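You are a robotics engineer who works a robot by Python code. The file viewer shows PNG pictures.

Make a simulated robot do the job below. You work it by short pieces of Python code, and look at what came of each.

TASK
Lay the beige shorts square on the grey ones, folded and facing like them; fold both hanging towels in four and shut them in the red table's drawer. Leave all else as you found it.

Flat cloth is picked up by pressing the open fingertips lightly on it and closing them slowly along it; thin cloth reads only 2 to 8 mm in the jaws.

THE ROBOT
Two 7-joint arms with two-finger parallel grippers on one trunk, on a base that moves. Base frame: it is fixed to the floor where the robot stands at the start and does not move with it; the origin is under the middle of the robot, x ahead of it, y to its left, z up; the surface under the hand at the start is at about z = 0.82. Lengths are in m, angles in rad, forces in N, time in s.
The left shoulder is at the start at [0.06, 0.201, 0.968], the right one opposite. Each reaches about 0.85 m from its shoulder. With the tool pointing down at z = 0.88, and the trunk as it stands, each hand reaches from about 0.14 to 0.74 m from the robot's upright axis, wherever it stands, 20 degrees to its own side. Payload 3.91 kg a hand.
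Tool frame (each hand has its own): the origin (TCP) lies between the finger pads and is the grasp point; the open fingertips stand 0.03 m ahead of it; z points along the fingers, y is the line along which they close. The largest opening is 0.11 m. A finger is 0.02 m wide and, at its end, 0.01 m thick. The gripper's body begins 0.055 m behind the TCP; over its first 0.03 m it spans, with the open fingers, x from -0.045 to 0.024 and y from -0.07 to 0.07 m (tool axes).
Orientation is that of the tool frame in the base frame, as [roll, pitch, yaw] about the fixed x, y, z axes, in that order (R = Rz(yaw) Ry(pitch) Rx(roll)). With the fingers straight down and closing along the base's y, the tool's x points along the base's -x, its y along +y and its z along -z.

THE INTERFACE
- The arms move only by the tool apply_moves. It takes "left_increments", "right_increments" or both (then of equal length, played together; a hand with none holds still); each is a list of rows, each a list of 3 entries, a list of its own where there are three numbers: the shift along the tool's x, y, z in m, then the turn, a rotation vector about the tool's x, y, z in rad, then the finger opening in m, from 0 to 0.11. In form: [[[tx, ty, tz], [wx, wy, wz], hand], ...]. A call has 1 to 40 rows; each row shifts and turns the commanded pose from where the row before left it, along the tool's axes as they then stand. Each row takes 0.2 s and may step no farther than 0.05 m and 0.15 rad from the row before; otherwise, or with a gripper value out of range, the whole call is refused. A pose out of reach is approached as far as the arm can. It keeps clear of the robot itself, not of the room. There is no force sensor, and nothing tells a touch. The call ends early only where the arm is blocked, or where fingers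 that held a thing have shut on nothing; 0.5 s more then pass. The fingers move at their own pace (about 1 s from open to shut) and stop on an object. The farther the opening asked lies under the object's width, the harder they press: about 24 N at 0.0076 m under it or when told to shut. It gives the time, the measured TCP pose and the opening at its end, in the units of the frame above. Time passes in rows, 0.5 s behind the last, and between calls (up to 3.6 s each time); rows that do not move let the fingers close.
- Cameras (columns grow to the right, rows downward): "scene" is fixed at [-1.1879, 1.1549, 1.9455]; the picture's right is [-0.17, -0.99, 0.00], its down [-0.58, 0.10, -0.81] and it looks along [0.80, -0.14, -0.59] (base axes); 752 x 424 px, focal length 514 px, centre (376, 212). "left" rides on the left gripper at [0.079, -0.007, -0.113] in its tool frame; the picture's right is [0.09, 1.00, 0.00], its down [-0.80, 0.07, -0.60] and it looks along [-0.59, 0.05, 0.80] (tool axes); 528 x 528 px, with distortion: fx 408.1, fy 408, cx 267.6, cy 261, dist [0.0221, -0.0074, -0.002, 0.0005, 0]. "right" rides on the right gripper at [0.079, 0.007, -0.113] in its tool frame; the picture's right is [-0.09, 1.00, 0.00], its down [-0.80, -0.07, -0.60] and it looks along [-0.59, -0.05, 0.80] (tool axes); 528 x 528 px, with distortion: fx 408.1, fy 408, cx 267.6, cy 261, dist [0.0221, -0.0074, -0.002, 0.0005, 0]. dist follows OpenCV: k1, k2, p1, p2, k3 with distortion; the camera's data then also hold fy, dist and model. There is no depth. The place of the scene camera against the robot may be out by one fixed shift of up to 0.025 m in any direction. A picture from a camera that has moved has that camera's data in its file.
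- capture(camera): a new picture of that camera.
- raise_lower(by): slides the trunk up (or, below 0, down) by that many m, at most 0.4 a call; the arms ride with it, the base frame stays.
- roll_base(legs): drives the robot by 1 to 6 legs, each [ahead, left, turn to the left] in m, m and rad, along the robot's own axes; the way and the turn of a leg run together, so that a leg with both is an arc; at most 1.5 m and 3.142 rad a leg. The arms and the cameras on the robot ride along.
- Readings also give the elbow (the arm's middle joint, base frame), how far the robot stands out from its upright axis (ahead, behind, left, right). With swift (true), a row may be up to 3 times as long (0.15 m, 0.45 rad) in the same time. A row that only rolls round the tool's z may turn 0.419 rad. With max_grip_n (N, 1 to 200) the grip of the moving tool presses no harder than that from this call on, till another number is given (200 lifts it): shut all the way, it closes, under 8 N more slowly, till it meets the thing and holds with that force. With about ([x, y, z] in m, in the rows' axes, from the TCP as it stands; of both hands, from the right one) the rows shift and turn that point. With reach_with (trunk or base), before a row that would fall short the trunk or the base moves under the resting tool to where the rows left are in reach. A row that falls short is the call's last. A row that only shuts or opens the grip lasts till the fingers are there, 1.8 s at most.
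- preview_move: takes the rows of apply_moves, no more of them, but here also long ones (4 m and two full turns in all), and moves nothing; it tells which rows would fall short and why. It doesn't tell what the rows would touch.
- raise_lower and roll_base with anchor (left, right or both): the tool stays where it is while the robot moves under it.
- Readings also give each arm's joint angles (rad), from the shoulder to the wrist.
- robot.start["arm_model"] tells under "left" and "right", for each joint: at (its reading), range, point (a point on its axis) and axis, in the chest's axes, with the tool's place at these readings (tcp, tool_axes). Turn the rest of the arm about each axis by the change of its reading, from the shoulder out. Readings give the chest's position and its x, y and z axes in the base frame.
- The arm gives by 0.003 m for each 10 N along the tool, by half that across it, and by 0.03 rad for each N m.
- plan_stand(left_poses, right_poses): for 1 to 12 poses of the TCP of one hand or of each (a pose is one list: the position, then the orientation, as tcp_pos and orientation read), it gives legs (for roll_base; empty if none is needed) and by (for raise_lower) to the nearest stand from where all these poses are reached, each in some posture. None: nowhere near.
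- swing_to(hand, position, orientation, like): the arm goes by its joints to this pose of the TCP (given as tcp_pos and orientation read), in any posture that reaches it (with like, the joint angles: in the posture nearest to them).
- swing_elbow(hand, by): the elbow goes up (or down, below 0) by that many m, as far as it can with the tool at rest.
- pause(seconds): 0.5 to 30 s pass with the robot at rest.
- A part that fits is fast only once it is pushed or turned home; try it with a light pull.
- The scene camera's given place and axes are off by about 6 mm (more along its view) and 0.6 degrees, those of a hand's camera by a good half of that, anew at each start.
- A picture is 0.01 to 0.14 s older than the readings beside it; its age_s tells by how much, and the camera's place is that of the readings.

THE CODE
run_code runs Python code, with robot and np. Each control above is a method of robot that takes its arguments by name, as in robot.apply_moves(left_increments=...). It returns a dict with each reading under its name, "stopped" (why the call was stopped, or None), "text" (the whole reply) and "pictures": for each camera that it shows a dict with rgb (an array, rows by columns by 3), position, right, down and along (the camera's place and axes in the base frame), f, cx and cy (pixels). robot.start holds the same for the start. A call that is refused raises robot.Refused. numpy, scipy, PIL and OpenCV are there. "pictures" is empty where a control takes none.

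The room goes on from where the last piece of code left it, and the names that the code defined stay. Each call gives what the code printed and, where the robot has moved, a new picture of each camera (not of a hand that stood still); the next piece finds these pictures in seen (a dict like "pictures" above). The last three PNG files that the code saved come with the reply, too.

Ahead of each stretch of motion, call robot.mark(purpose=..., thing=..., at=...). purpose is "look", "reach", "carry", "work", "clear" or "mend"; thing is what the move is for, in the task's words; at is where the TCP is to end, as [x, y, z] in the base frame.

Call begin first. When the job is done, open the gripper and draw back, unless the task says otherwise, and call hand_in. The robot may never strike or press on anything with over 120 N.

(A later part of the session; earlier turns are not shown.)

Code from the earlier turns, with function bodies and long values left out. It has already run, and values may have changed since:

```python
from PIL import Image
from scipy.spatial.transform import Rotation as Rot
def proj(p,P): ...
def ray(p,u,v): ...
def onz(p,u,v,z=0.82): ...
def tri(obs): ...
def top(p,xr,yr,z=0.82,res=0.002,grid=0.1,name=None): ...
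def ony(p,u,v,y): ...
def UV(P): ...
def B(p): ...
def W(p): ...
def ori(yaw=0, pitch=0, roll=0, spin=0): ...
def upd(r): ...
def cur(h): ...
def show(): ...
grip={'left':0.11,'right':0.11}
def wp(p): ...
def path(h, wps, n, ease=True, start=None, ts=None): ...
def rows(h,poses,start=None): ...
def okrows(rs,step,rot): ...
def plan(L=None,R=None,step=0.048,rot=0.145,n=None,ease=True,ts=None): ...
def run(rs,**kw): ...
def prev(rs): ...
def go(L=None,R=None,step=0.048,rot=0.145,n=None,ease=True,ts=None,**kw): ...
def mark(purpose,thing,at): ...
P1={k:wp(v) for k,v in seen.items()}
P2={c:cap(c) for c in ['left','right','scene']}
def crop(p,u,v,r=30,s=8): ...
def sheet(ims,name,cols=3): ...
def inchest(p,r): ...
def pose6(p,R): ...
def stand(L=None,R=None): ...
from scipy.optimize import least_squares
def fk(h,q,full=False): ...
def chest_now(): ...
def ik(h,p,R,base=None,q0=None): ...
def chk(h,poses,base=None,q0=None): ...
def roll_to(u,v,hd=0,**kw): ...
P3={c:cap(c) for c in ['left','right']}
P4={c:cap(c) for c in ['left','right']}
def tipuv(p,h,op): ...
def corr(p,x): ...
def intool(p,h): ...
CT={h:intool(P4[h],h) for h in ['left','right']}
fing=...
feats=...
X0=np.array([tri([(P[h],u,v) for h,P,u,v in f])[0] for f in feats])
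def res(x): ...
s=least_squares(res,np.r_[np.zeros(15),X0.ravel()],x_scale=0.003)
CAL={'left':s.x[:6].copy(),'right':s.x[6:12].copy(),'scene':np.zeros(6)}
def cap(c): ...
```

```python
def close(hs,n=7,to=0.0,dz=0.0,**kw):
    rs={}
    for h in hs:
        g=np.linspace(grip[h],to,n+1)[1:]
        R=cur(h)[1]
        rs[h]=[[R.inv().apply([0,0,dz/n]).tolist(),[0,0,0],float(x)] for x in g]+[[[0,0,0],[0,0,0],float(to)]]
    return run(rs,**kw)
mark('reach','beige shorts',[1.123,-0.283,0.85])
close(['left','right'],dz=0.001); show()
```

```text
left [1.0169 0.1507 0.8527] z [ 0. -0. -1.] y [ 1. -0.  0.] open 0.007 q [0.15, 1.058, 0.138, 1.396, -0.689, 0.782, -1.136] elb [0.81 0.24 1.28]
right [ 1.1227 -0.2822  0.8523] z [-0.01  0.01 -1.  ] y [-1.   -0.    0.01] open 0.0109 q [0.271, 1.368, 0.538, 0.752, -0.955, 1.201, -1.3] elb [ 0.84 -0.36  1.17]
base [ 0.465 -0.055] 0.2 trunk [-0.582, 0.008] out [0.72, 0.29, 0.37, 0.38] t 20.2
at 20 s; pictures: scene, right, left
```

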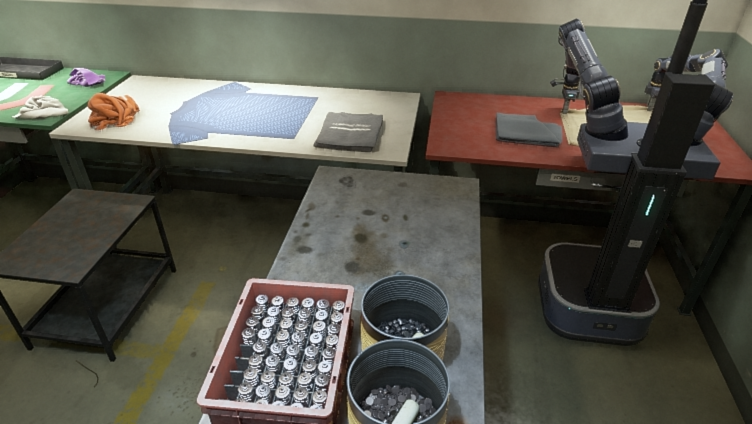

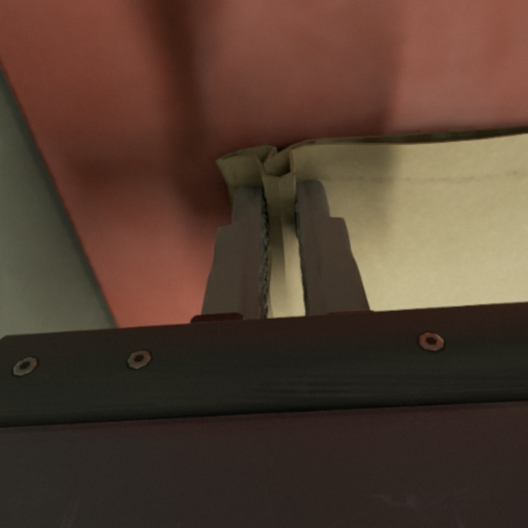

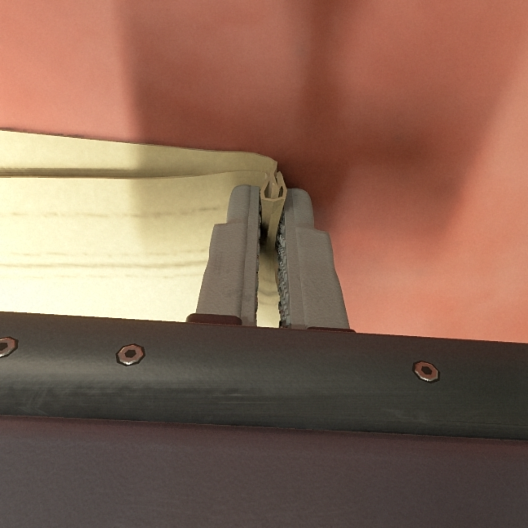

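```python
sheet([crop(seen['left'],270,200,70,5),crop(seen['right'],270,180,70,5)],'a.png')
b=(0.465,-0.055,0,1.138)
qr=chk('right',[([1.0,-0.283,1.06],ori(0,0,0,-90)),([0.84,-0.283,1.10],ori(0,10,0,-90))],b)
ql=chk('left',[([0.84,0.152,1.0],ori(0,10,0,90))],b)
b=(0.12,-0.055,0,1.138)
chk('right',[([0.84,-0.283,1.10],ori(0,10,0,-90)),([0.7,-0.283,1.05],ori(0,20,0,-90)),([0.6,-0.283,0.96],ori(0,30,0,-90)),([0.55,-0.283,0.865],ori(0,40,0,-90))],b,qr)
chk('left',[([0.84,0.152,1.0],ori(0,10,0,90)),([0.72,0.152,0.96],ori(0,25,0,90)),([0.67,0.152,0.865],ori(0,40,0,90))],b,ql)
```

```text
right [ 1.    -0.283  1.06 ] [ 0.37  0.73  0.66  1.42 -0.8   1.3  -1.1 ] 0.0 0.0 elb [ 0.73 -0.42  1.35]
right [ 0.84  -0.283  1.1  ] [ 0.5   0.09  0.64  2.09 -0.54  0.92 -1.15] 0.0 0.0 elb [ 0.55 -0.38  1.45]
left [0.84  0.152 1.   ] [ 0.06  0.33  0.14  2.23 -0.79  0.58 -0.86] 0.0 0.0 elb [0.63 0.26 1.44]
right [ 0.84  -0.283  1.1  ] [-0.01  1.24  0.42  0.17 -0.76  1.59 -1.55] 0.0001 0.001 elb [ 0.5  -0.29  1.24]
right [ 0.7   -0.283  1.05 ] [ 0.22  0.63  0.36  1.55 -0.81  0.8  -1.07] 0.0 0.0 elb [ 0.37 -0.39  1.38]
right [ 0.6   -0.283  0.96 ] [ 0.54  0.63  0.56  2.11 -1.86  0.55 -0.1 ] 0.0 0.0 elb [ 0.35 -0.45  1.36]
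right [ 0.55  -0.283  0.865] [ 0.87  1.07  0.65  2.29 -2.76  0.96  0.34] 0.0 0.0 elb [ 0.37 -0.52  1.21]
left [0.84  0.152 1.   ] [ 0.04  1.24  0.26  0.51 -0.63  1.28 -1.42] 0.0 0.0 elb [0.5  0.2  1.24]
left [0.72  0.152 0.96 ] [-0.02  0.8  -0.03  1.59 -0.8   0.41 -0.96] 0.0 0.0 elb [0.42 0.22 1.36]
left [0.67  0.152 0.865] [ 0.62  1.1   0.62  1.9  -2.48  0.76  0.19] 0.0 0.0 elb [0.42 0.36 1.22]
at 20 s; pictures: a.png
```

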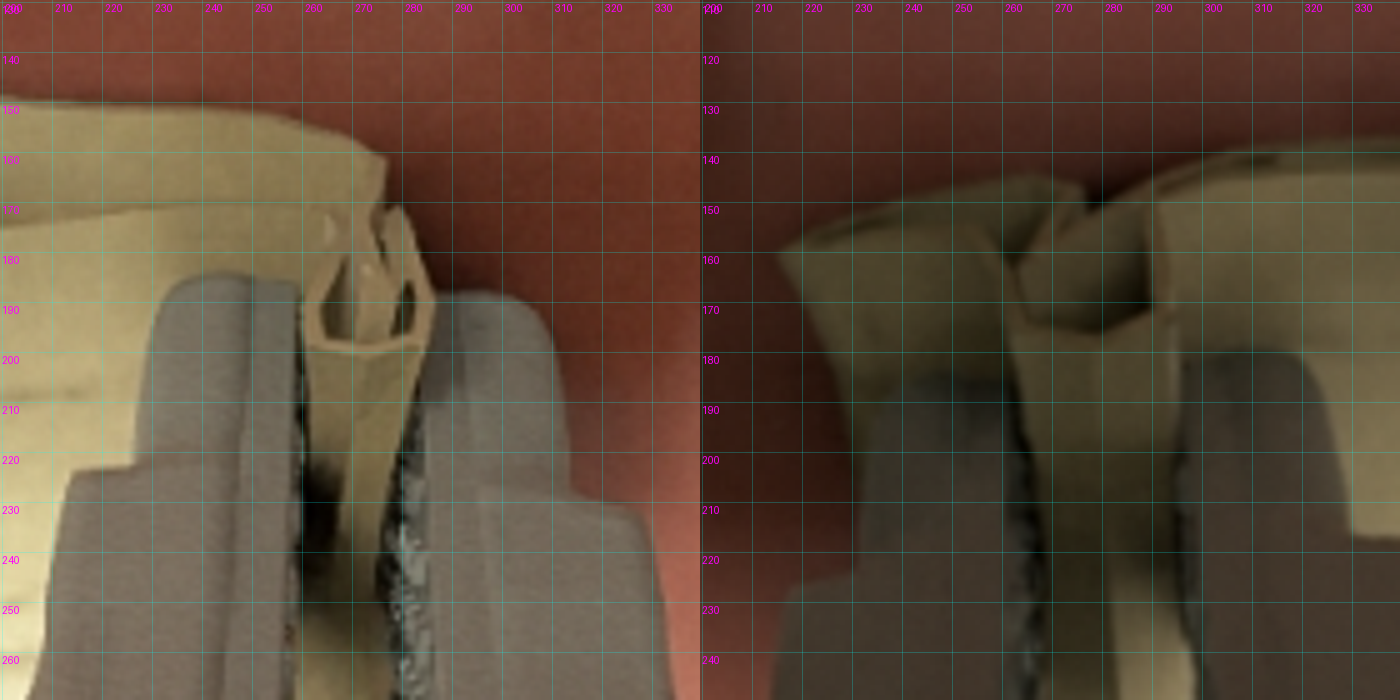

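```python
ZT=0.822
def tip(p,R,g=None): return (np.array(p)-R.apply([0,0,0.03]),R,g)
def arc(r,v,angs,pitches,spin,u0=0.85,k=1.0):
    return [tip([u0+r*np.cos(np.radians(a)),v,ZT+0.003+k*r*np.sin(np.radians(a))],ori(0,p,0,spin)) for a,p in zip(angs,pitches)]
angs=[12,30,50,75,102];pit=[0,0,2,6,12]
L=[tip([0.85+r*np.cos(np.radians(a)),0.15,ZT+0.003+r*np.sin(np.radians(a))],ori(0,p,0,90)) for a,p,r in zip(angs,pit,[0.16,0.152,0.143,0.135,0.132])]
R=[tip([0.85+r*np.cos(np.radians(a)),-0.28,ZT+0.003+r*np.sin(np.radians(a))],ori(0,p,0,-90)) for a,p,r in zip(angs,pit,[0.263,0.255,0.243,0.233,0.228])]
rs=plan(L,R,step=0.035,ts=np.array(angs,float)); print(len(rs['left']))
r=prev(rs)
if 'every row' in r['text']:
    mark('work','beige shorts',R[-1][0]); run(rs); show(); print(L[-1][0],R[-1][0])
    P5={c:cap(c) for c in ['left','right']}
```

```text
17
every row is in reach
left [0.8155 0.1503 0.9806] z [ 0.21  0.   -0.98] y [ 0.98 -0.    0.21] open 0.0067 q [-0.023, 0.326, 0.028, 2.344, -0.967, 0.445, -0.682] elb [0.63 0.25 1.44]
right [ 0.7956 -0.2797  1.0728] z [ 0.21 -0.   -0.98] y [-0.98  0.   -0.21] open 0.0102 q [0.695, -0.033, 0.789, 2.3, -0.517, 0.742, -1.147] elb [ 0.51 -0.37  1.46]
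base [ 0.465 -0.055] 0.2 trunk [-0.582, 0.008] out [0.4, 0.29, 0.37, 0.38] t 24.1
[0.81631831 0.15       0.98345991] [ 0.79635878 -0.28        1.07736208]
at 24 s; pictures: scene, right, left
```

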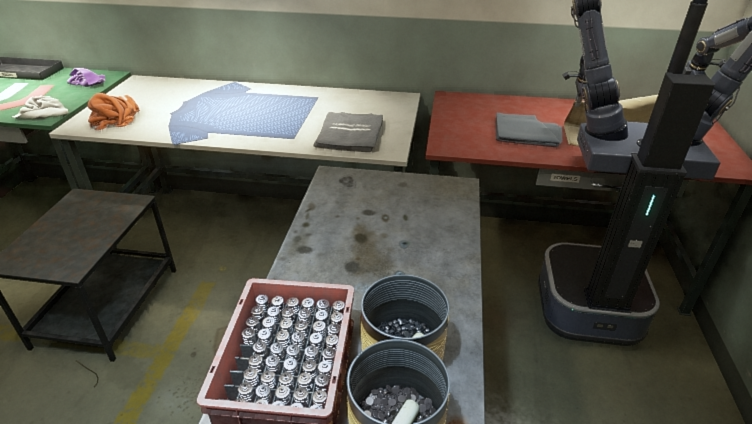

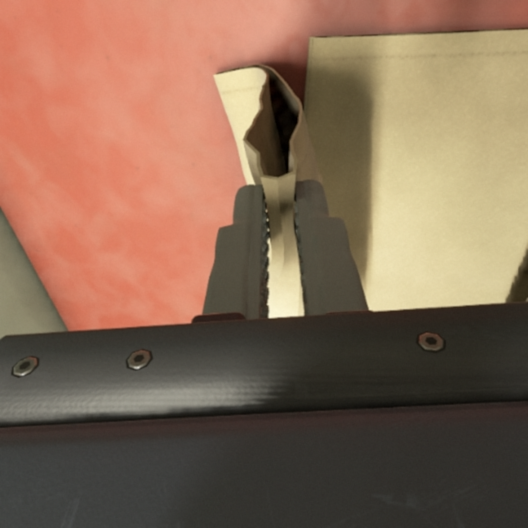

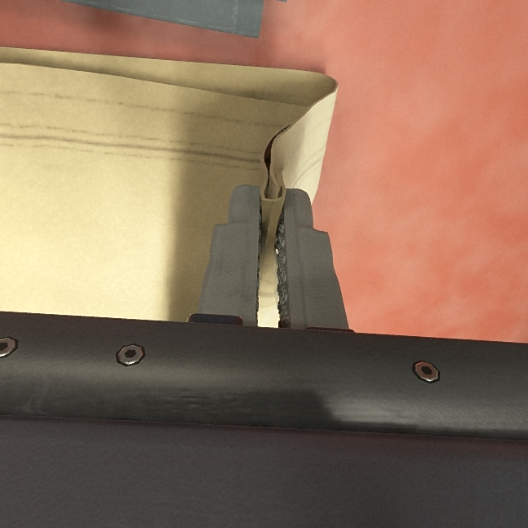

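```python
mark('work','beige shorts',cur('right')[0])
roll_to(0.125,-0.055,0,anchor='both'); show()
P6={c:cap(c) for c in ['left','right','scene']}
top(P6['left'],(0.45,1.1),(-0.35,0.4),z=0.826,name='a.png',res=0.0008,grid=0.05)
top(P6['right'],(0.45,1.1),(-0.45,0.3),z=0.826,name='b.png',res=0.0008,grid=0.05)
```

```text
left [0.8178 0.151  0.9805] z [ 0.21  0.   -0.98] y [0.98 0.   0.21] open 0.0067 q [0.073, 1.08, 0.223, 0.89, -0.642, 1.045, -1.299] elb [0.48 0.22 1.28]
right [ 0.7995 -0.2795  1.0727] z [ 0.21 -0.   -0.98] y [-0.98 -0.01 -0.21] open 0.0102 q [0.23, 0.979, 0.679, 0.913, -0.963, 1.309, -1.23] elb [ 0.46 -0.38  1.29]
base [ 0.123 -0.055] 0.1 trunk [-0.583, 0.007] out [0.74, 0.29, 0.35, 0.4] t 31.8
at 32 s; pictures: scene, right, a.png, b.png
```

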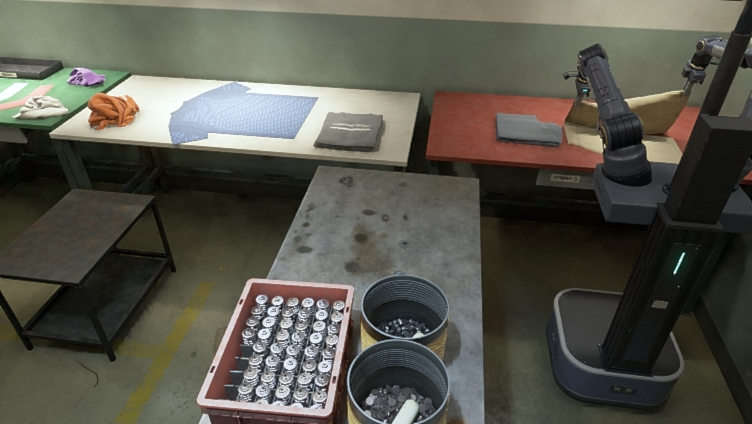

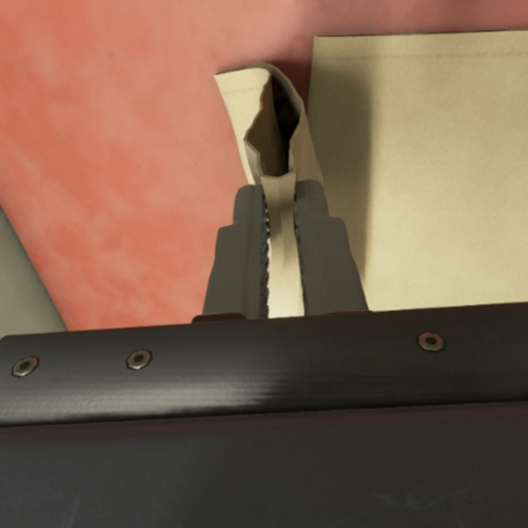

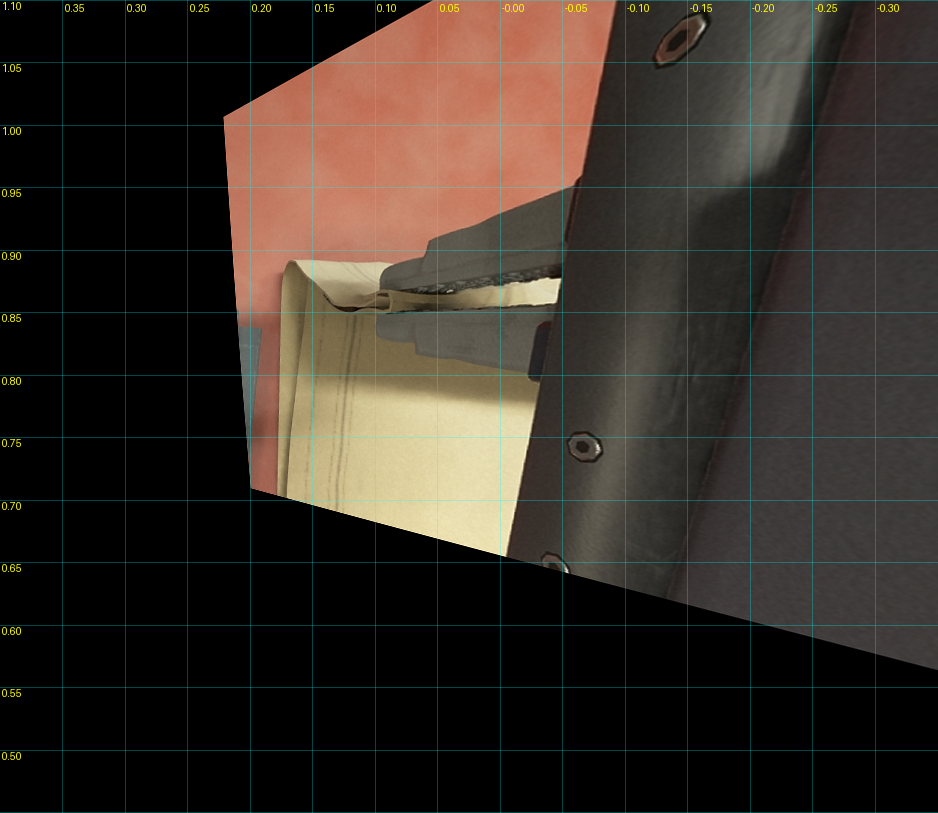

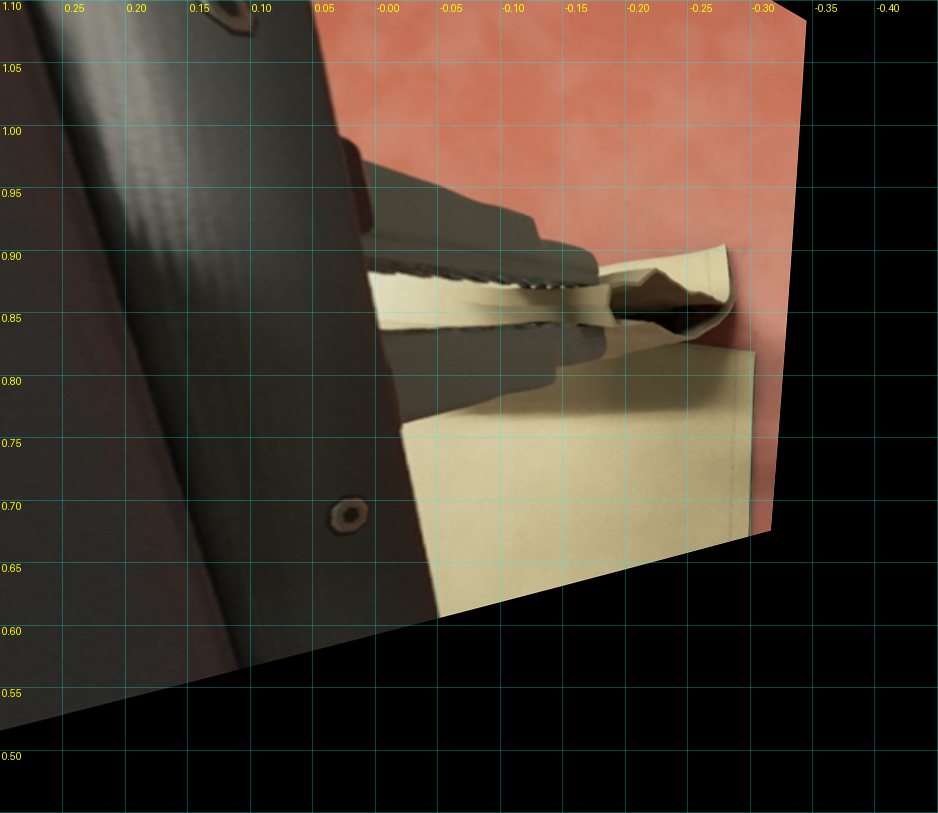

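```python
L=[tip([0.785,0.151,ZT+0.11],ori(0,20,0,90)),tip([0.745,0.153,ZT+0.065],ori(0,30,0,90))]
R=[tip([0.72,-0.279,ZT+0.185],ori(0,20,0,-90)),tip([0.645,-0.277,ZT+0.11],ori(0,30,0,-90))]
rs=plan(L,R,step=0.03); print(len(rs['left']))
r=prev(rs)
if 'every row' in r['text']:
    mark('work','beige shorts',R[-1][0]); run(rs); show(); print(L[-1][0],R[-1][0])
    P7={c:cap(c) for c in ['left','right','scene']}
    top(P7['left'],(0.45,1.1),(-0.35,0.4),z=0.826,name='a.png',res=0.0008,grid=0.05)
    top(P7['right'],(0.45,1.1),(-0.45,0.3),z=0.826,name='b.png',res=0.0008,grid=0.05)
    top(P7['scene'],(0.4,1.3),(-0.6,0.6),name='c.png',res=0.001)
```

```text
9
every row is in reach
left [0.7296 0.1527 0.9129] z [ 0.5   0.   -0.87] y [ 0.87 -0.01  0.5 ] open 0.0067 q [-0.145, 0.902, -0.278, 1.651, -0.984, 0.124, -0.686] elb [0.45 0.18 1.35]
right [ 0.6302 -0.2769  0.9576] z [ 0.5   0.01 -0.87] y [-0.87 -0.   -0.5 ] open 0.0102 q [0.4, 0.641, 0.421, 2.044, -1.799, 0.485, -0.122] elb [ 0.37 -0.42  1.37]
base [ 0.123 -0.055] 0.1 trunk [-0.583, 0.007] out [0.63, 0.29, 0.31, 0.44] t 34.6
[0.73       0.153      0.91298076] [ 0.63       -0.277       0.95798076]
at 35 s; pictures: scene, right, left, a.png, b.png, c.png
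```

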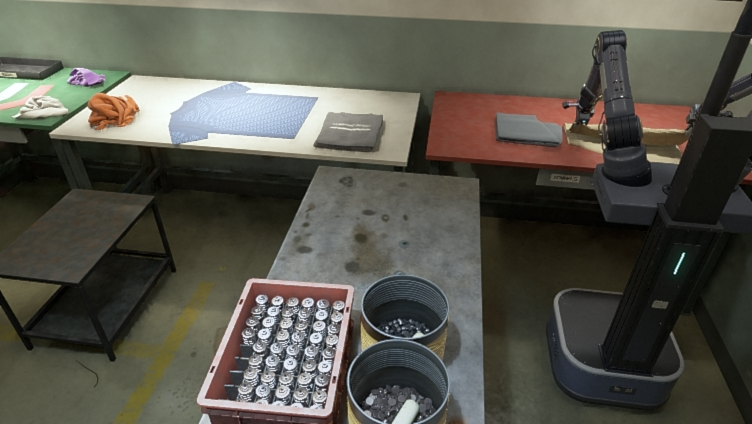

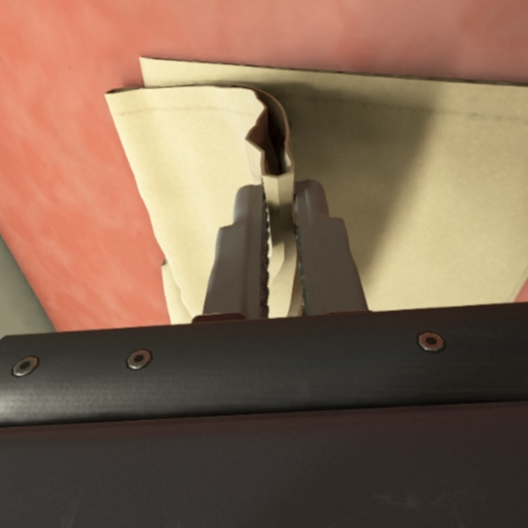

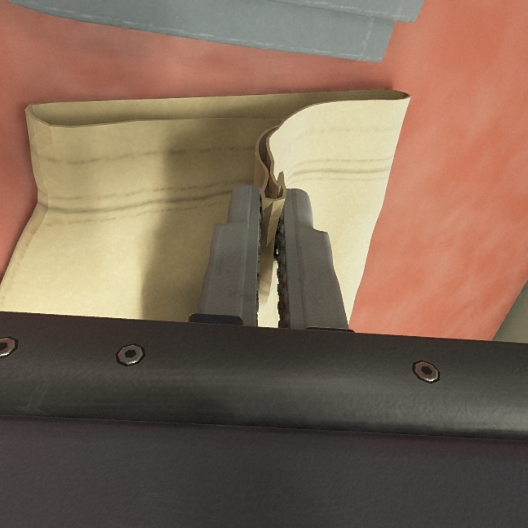

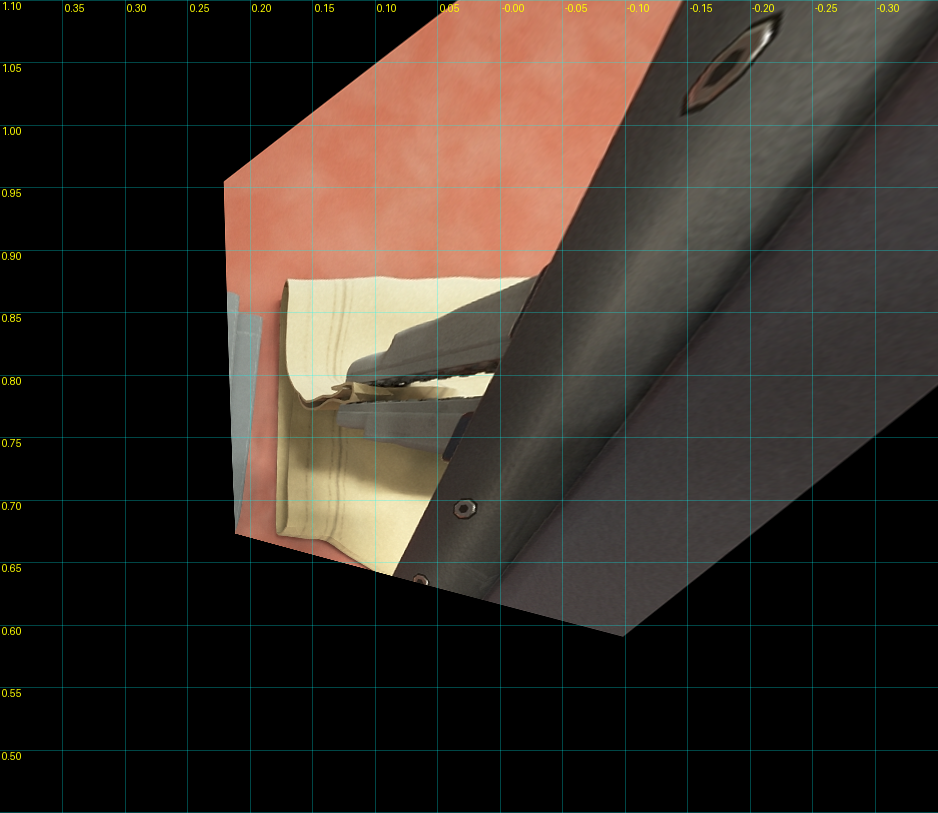

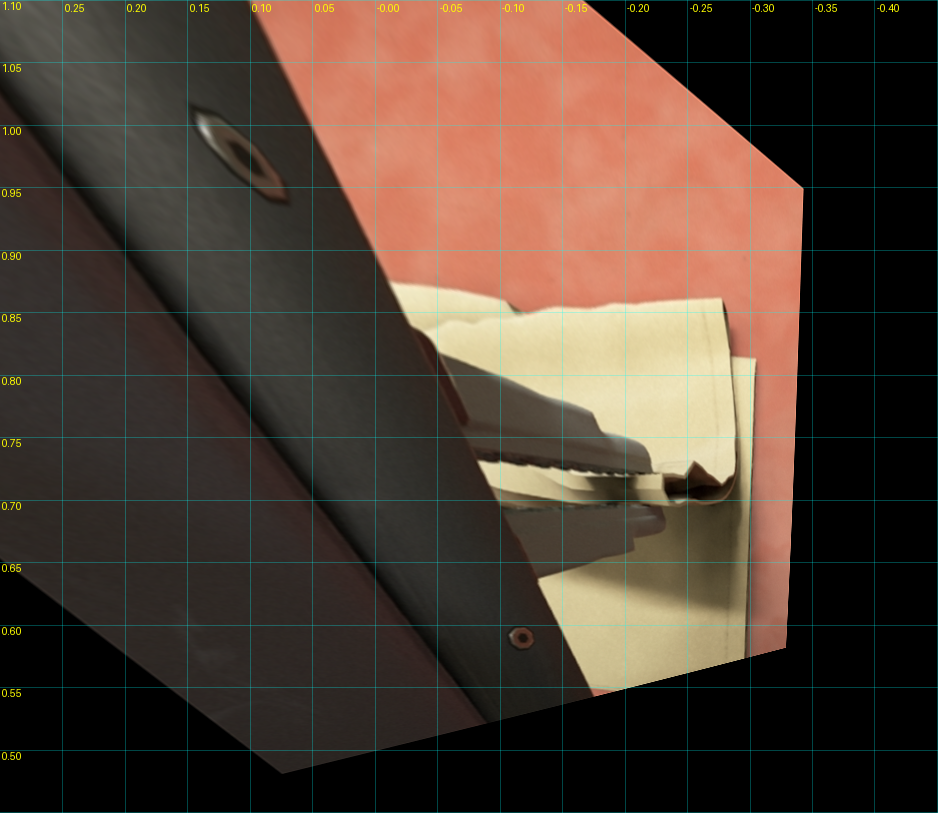

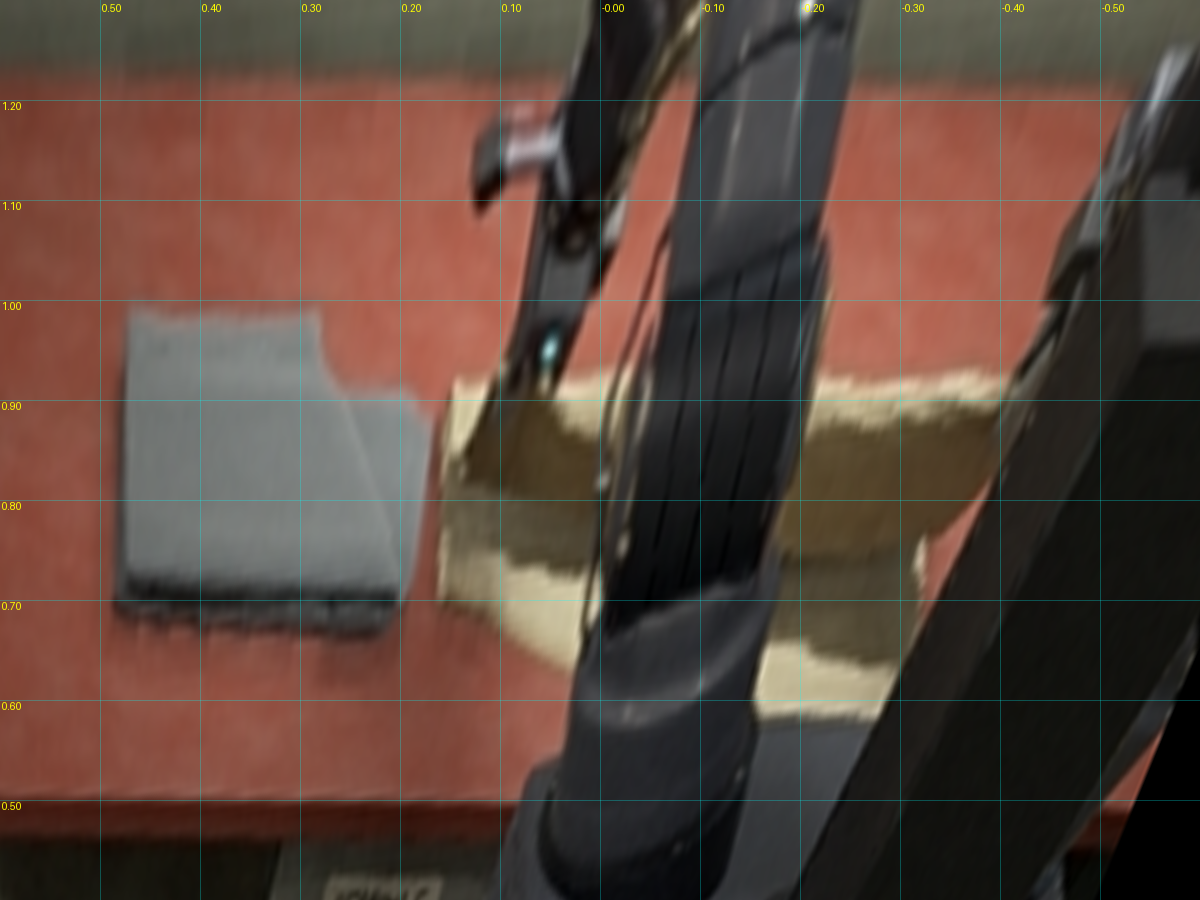

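```python
L=[tip([0.733,0.154,ZT+0.045],ori(0,38,0,90)),tip([0.726,0.155,ZT+0.028],ori(0,45,0,90))]
R=[tip([0.612,-0.277,ZT+0.065],ori(0,37,0,-90)),tip([0.594,-0.276,ZT+0.028],ori(0,42,0,-90))]
rs=plan(L,R,step=0.02); print(len(rs['left']))
r=prev(rs)
if 'every row' in r['text']:
    mark('work','beige shorts',R[-1][0]); run(rs); show(); print(L[-1][0],R[-1][0])
    P8={c:cap(c) for c in ['left','right','scene']}
    top(P8['left'],(0.45,1.1),(-0.35,0.4),z=0.826,name='a.png',res=0.0008,grid=0.05)
    top(P8['right'],(0.45,1.1),(-0.45,0.3),z=0.826,name='b.png',res=0.0008,grid=0.05)
```

```text
7
every row is in reach
left [0.7051 0.1547 0.8716] z [ 0.71 -0.   -0.71] y [0.71 0.   0.71] open 0.0067 q [-0.555, 1.311, -0.923, 1.854, -0.456, -0.637, -0.689] elb [0.46 0.01 1.28]
right [ 0.5742 -0.2767  0.8724] z [ 0.67  0.   -0.74] y [-0.74  0.   -0.67] open 0.0102 q [0.698, 0.993, 0.515, 2.276, -2.806, 0.927, 0.531] elb [ 0.4  -0.49  1.25]
base [ 0.123 -0.055] 0.1 trunk [-0.583, 0.007] out [0.61, 0.29, 0.31, 0.52] t 36.5
[0.7047868 0.155     0.8712132] [ 0.57392608 -0.276       0.87229434]
at 37 s; pictures: scene, right, left, a.png, b.png
```

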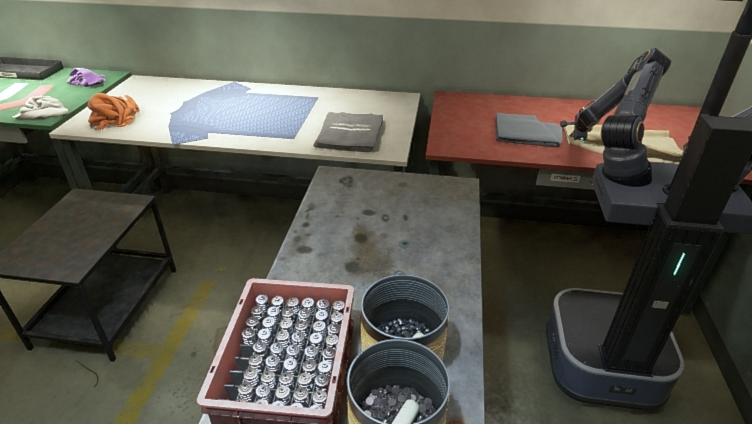

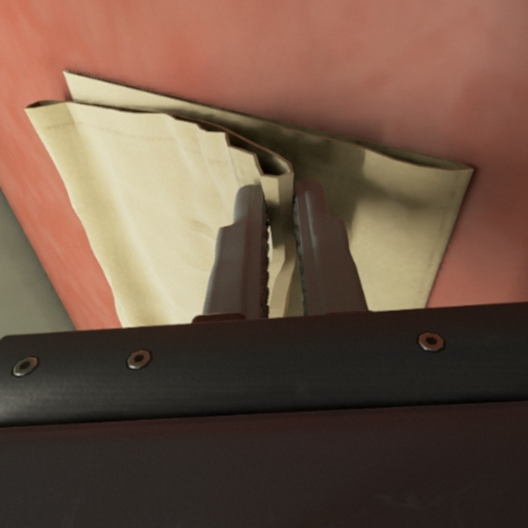

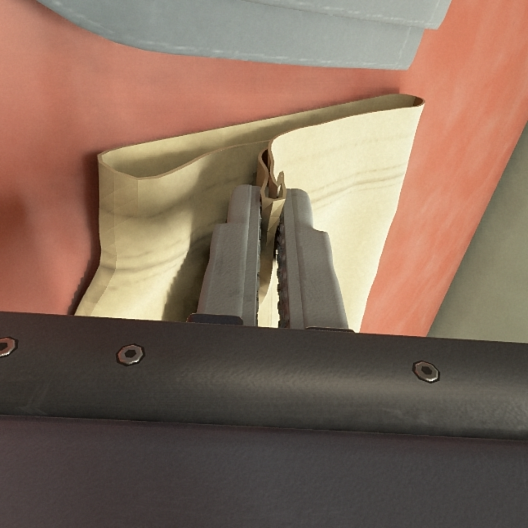

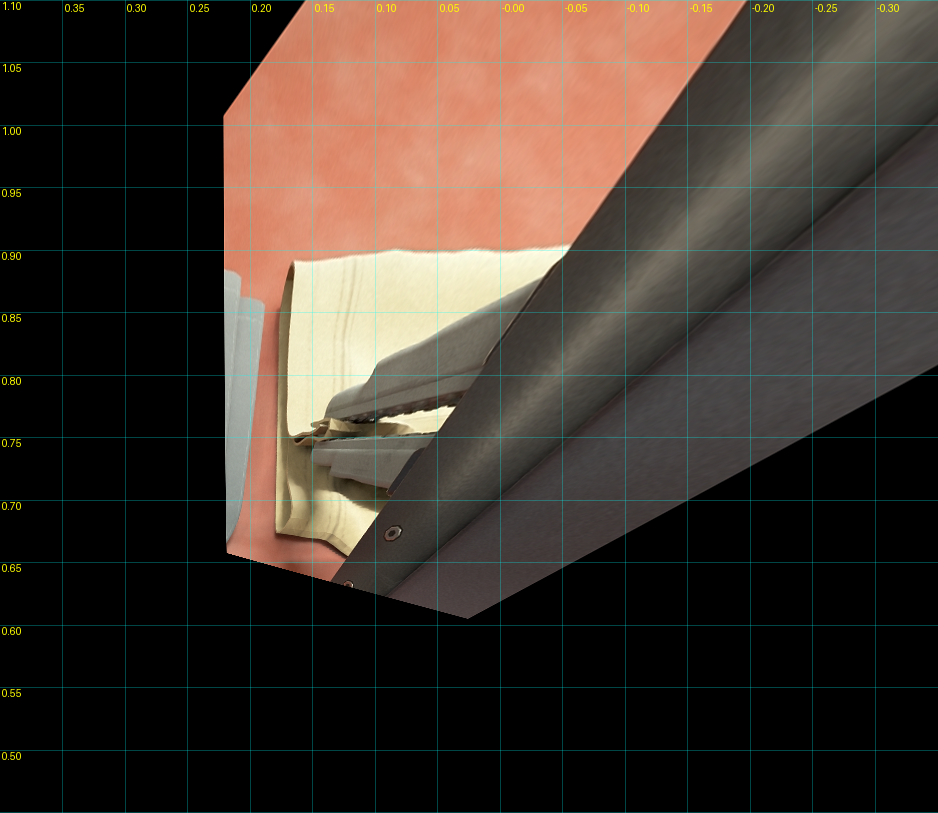

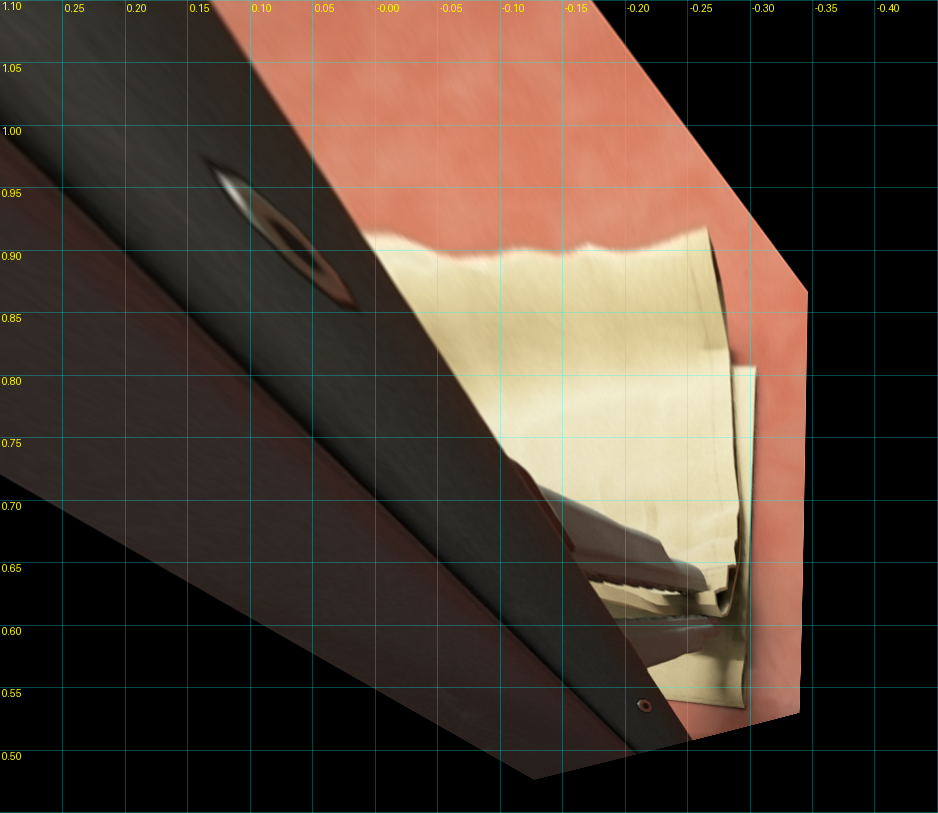

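```python
pl,Rl=cur('left');pr,Rr=cur('right')
L=[(pl+[-0.002,0,0.003],Rl,0.035),(pl+[-0.045,0,0.035],Rl,0.05),(np.array([0.70,0.17,1.02]),ori(0,10,0,90),0.06)]
R=[(pr+[-0.002,0,0.003],Rr,0.035),(pr+[-0.04,0,0.04],Rr,0.05),(np.array([0.62,-0.27,1.08]),ori(0,10,0,-90),0.06)]
rs=plan(L,R,ts=np.array([1.0,2.0,4.0]),n=14,ease=False); print([okrows(v,0.05,0.15) for v in rs.values()])
r=prev(rs)
if 'every row' in r['text']:
    mark('clear','beige shorts',R[-1][0]); run(rs); show()
    P9={c:cap(c) for c in ['left','right','scene']}
    top(P9['left'],(0.45,1.1),(-0.35,0.4),z=0.83,name='a.png',res=0.0008,grid=0.05)
    top(P9['right'],(0.45,1.1),(-0.45,0.3),z=0.83,name='b.png',res=0.0008,grid=0.05)
```

```text
[True, True]
every row is in reach
left [0.6997 0.1701 1.02  ] z [ 0.18  0.   -0.98] y [ 0.98 -0.    0.18] open 0.0598 q [0.187, 0.707, 0.307, 1.473, -0.71, 0.925, -1.148] elb [0.4  0.27 1.37]
right [ 0.6192 -0.2677  1.0801] z [ 0.17 -0.01 -0.99] y [-0.99  0.   -0.17] open 0.0605 q [0.414, 0.497, 0.691, 1.735, -0.817, 1.058, -0.965] elb [ 0.33 -0.42  1.4 ]
base [ 0.123 -0.055] 0.1 trunk [-0.583, 0.007] out [0.62, 0.29, 0.4, 0.44] t 41.4
at 41 s; pictures: scene, right, left, a.png, b.png
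```

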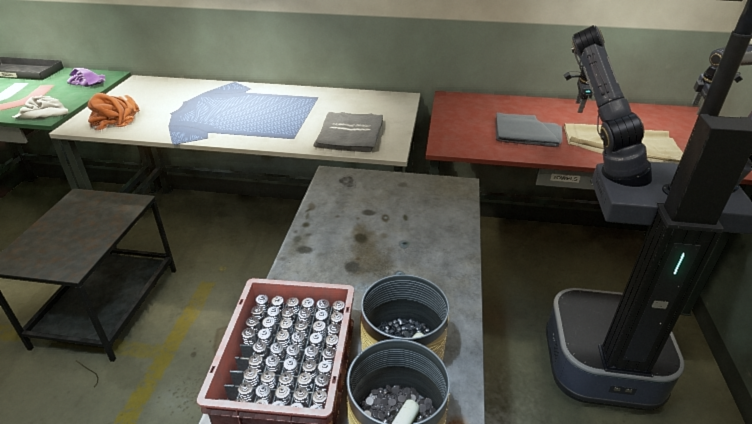

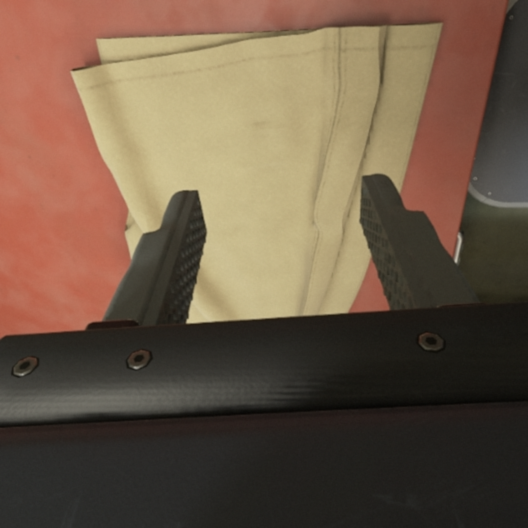

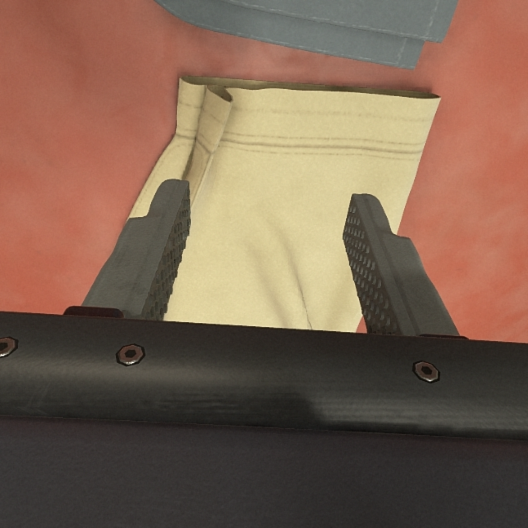

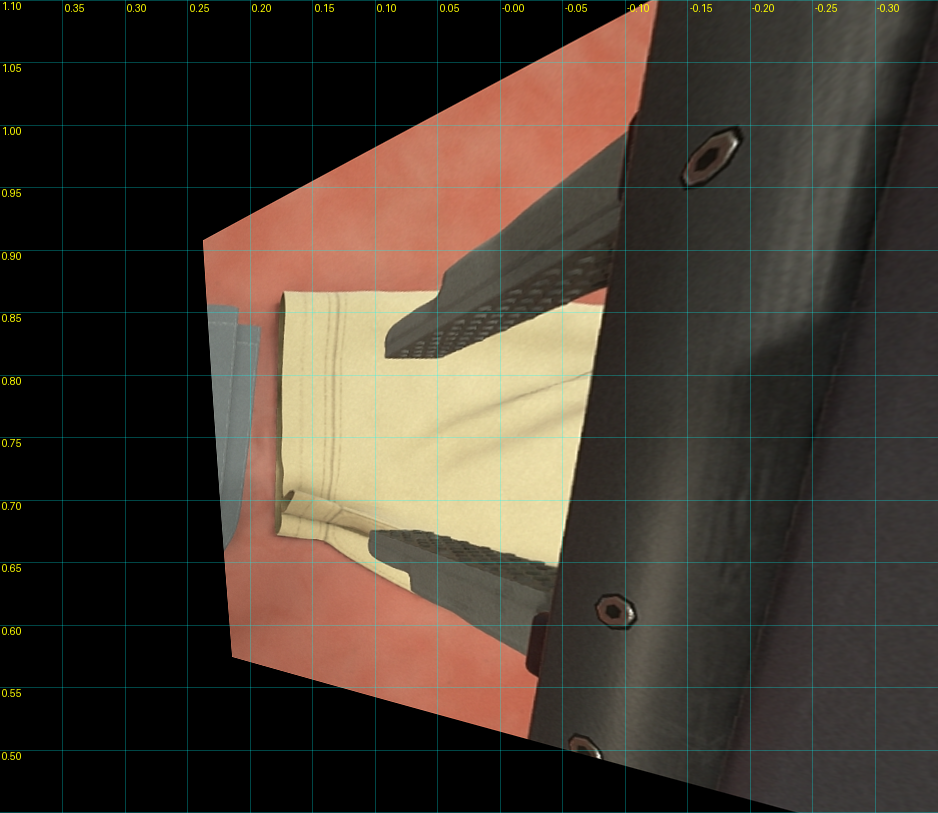

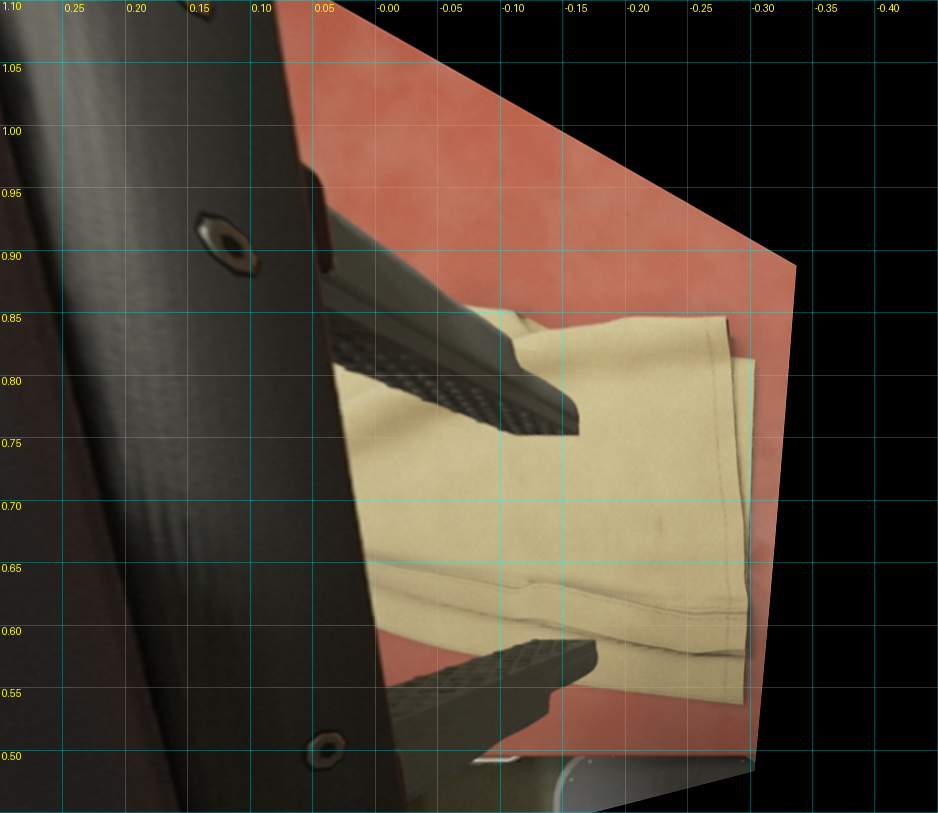

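```python
Image.fromarray(P9['left']['rgb']).crop((120,50,460,330)).resize((1360,1120),Image.BICUBIC).save('a.png')
Image.fromarray(P9['right']['rgb']).crop((50,0,480,330)).resize((1290,990),Image.BICUBIC).save('b.png')
Image.fromarray(P9['scene']['rgb']).crop((550,105,700,175)).resize((1500,700),Image.LANCZOS).save('c.png')
```

```text
at 41 s; pictures: a.png, b.png, c.png
```

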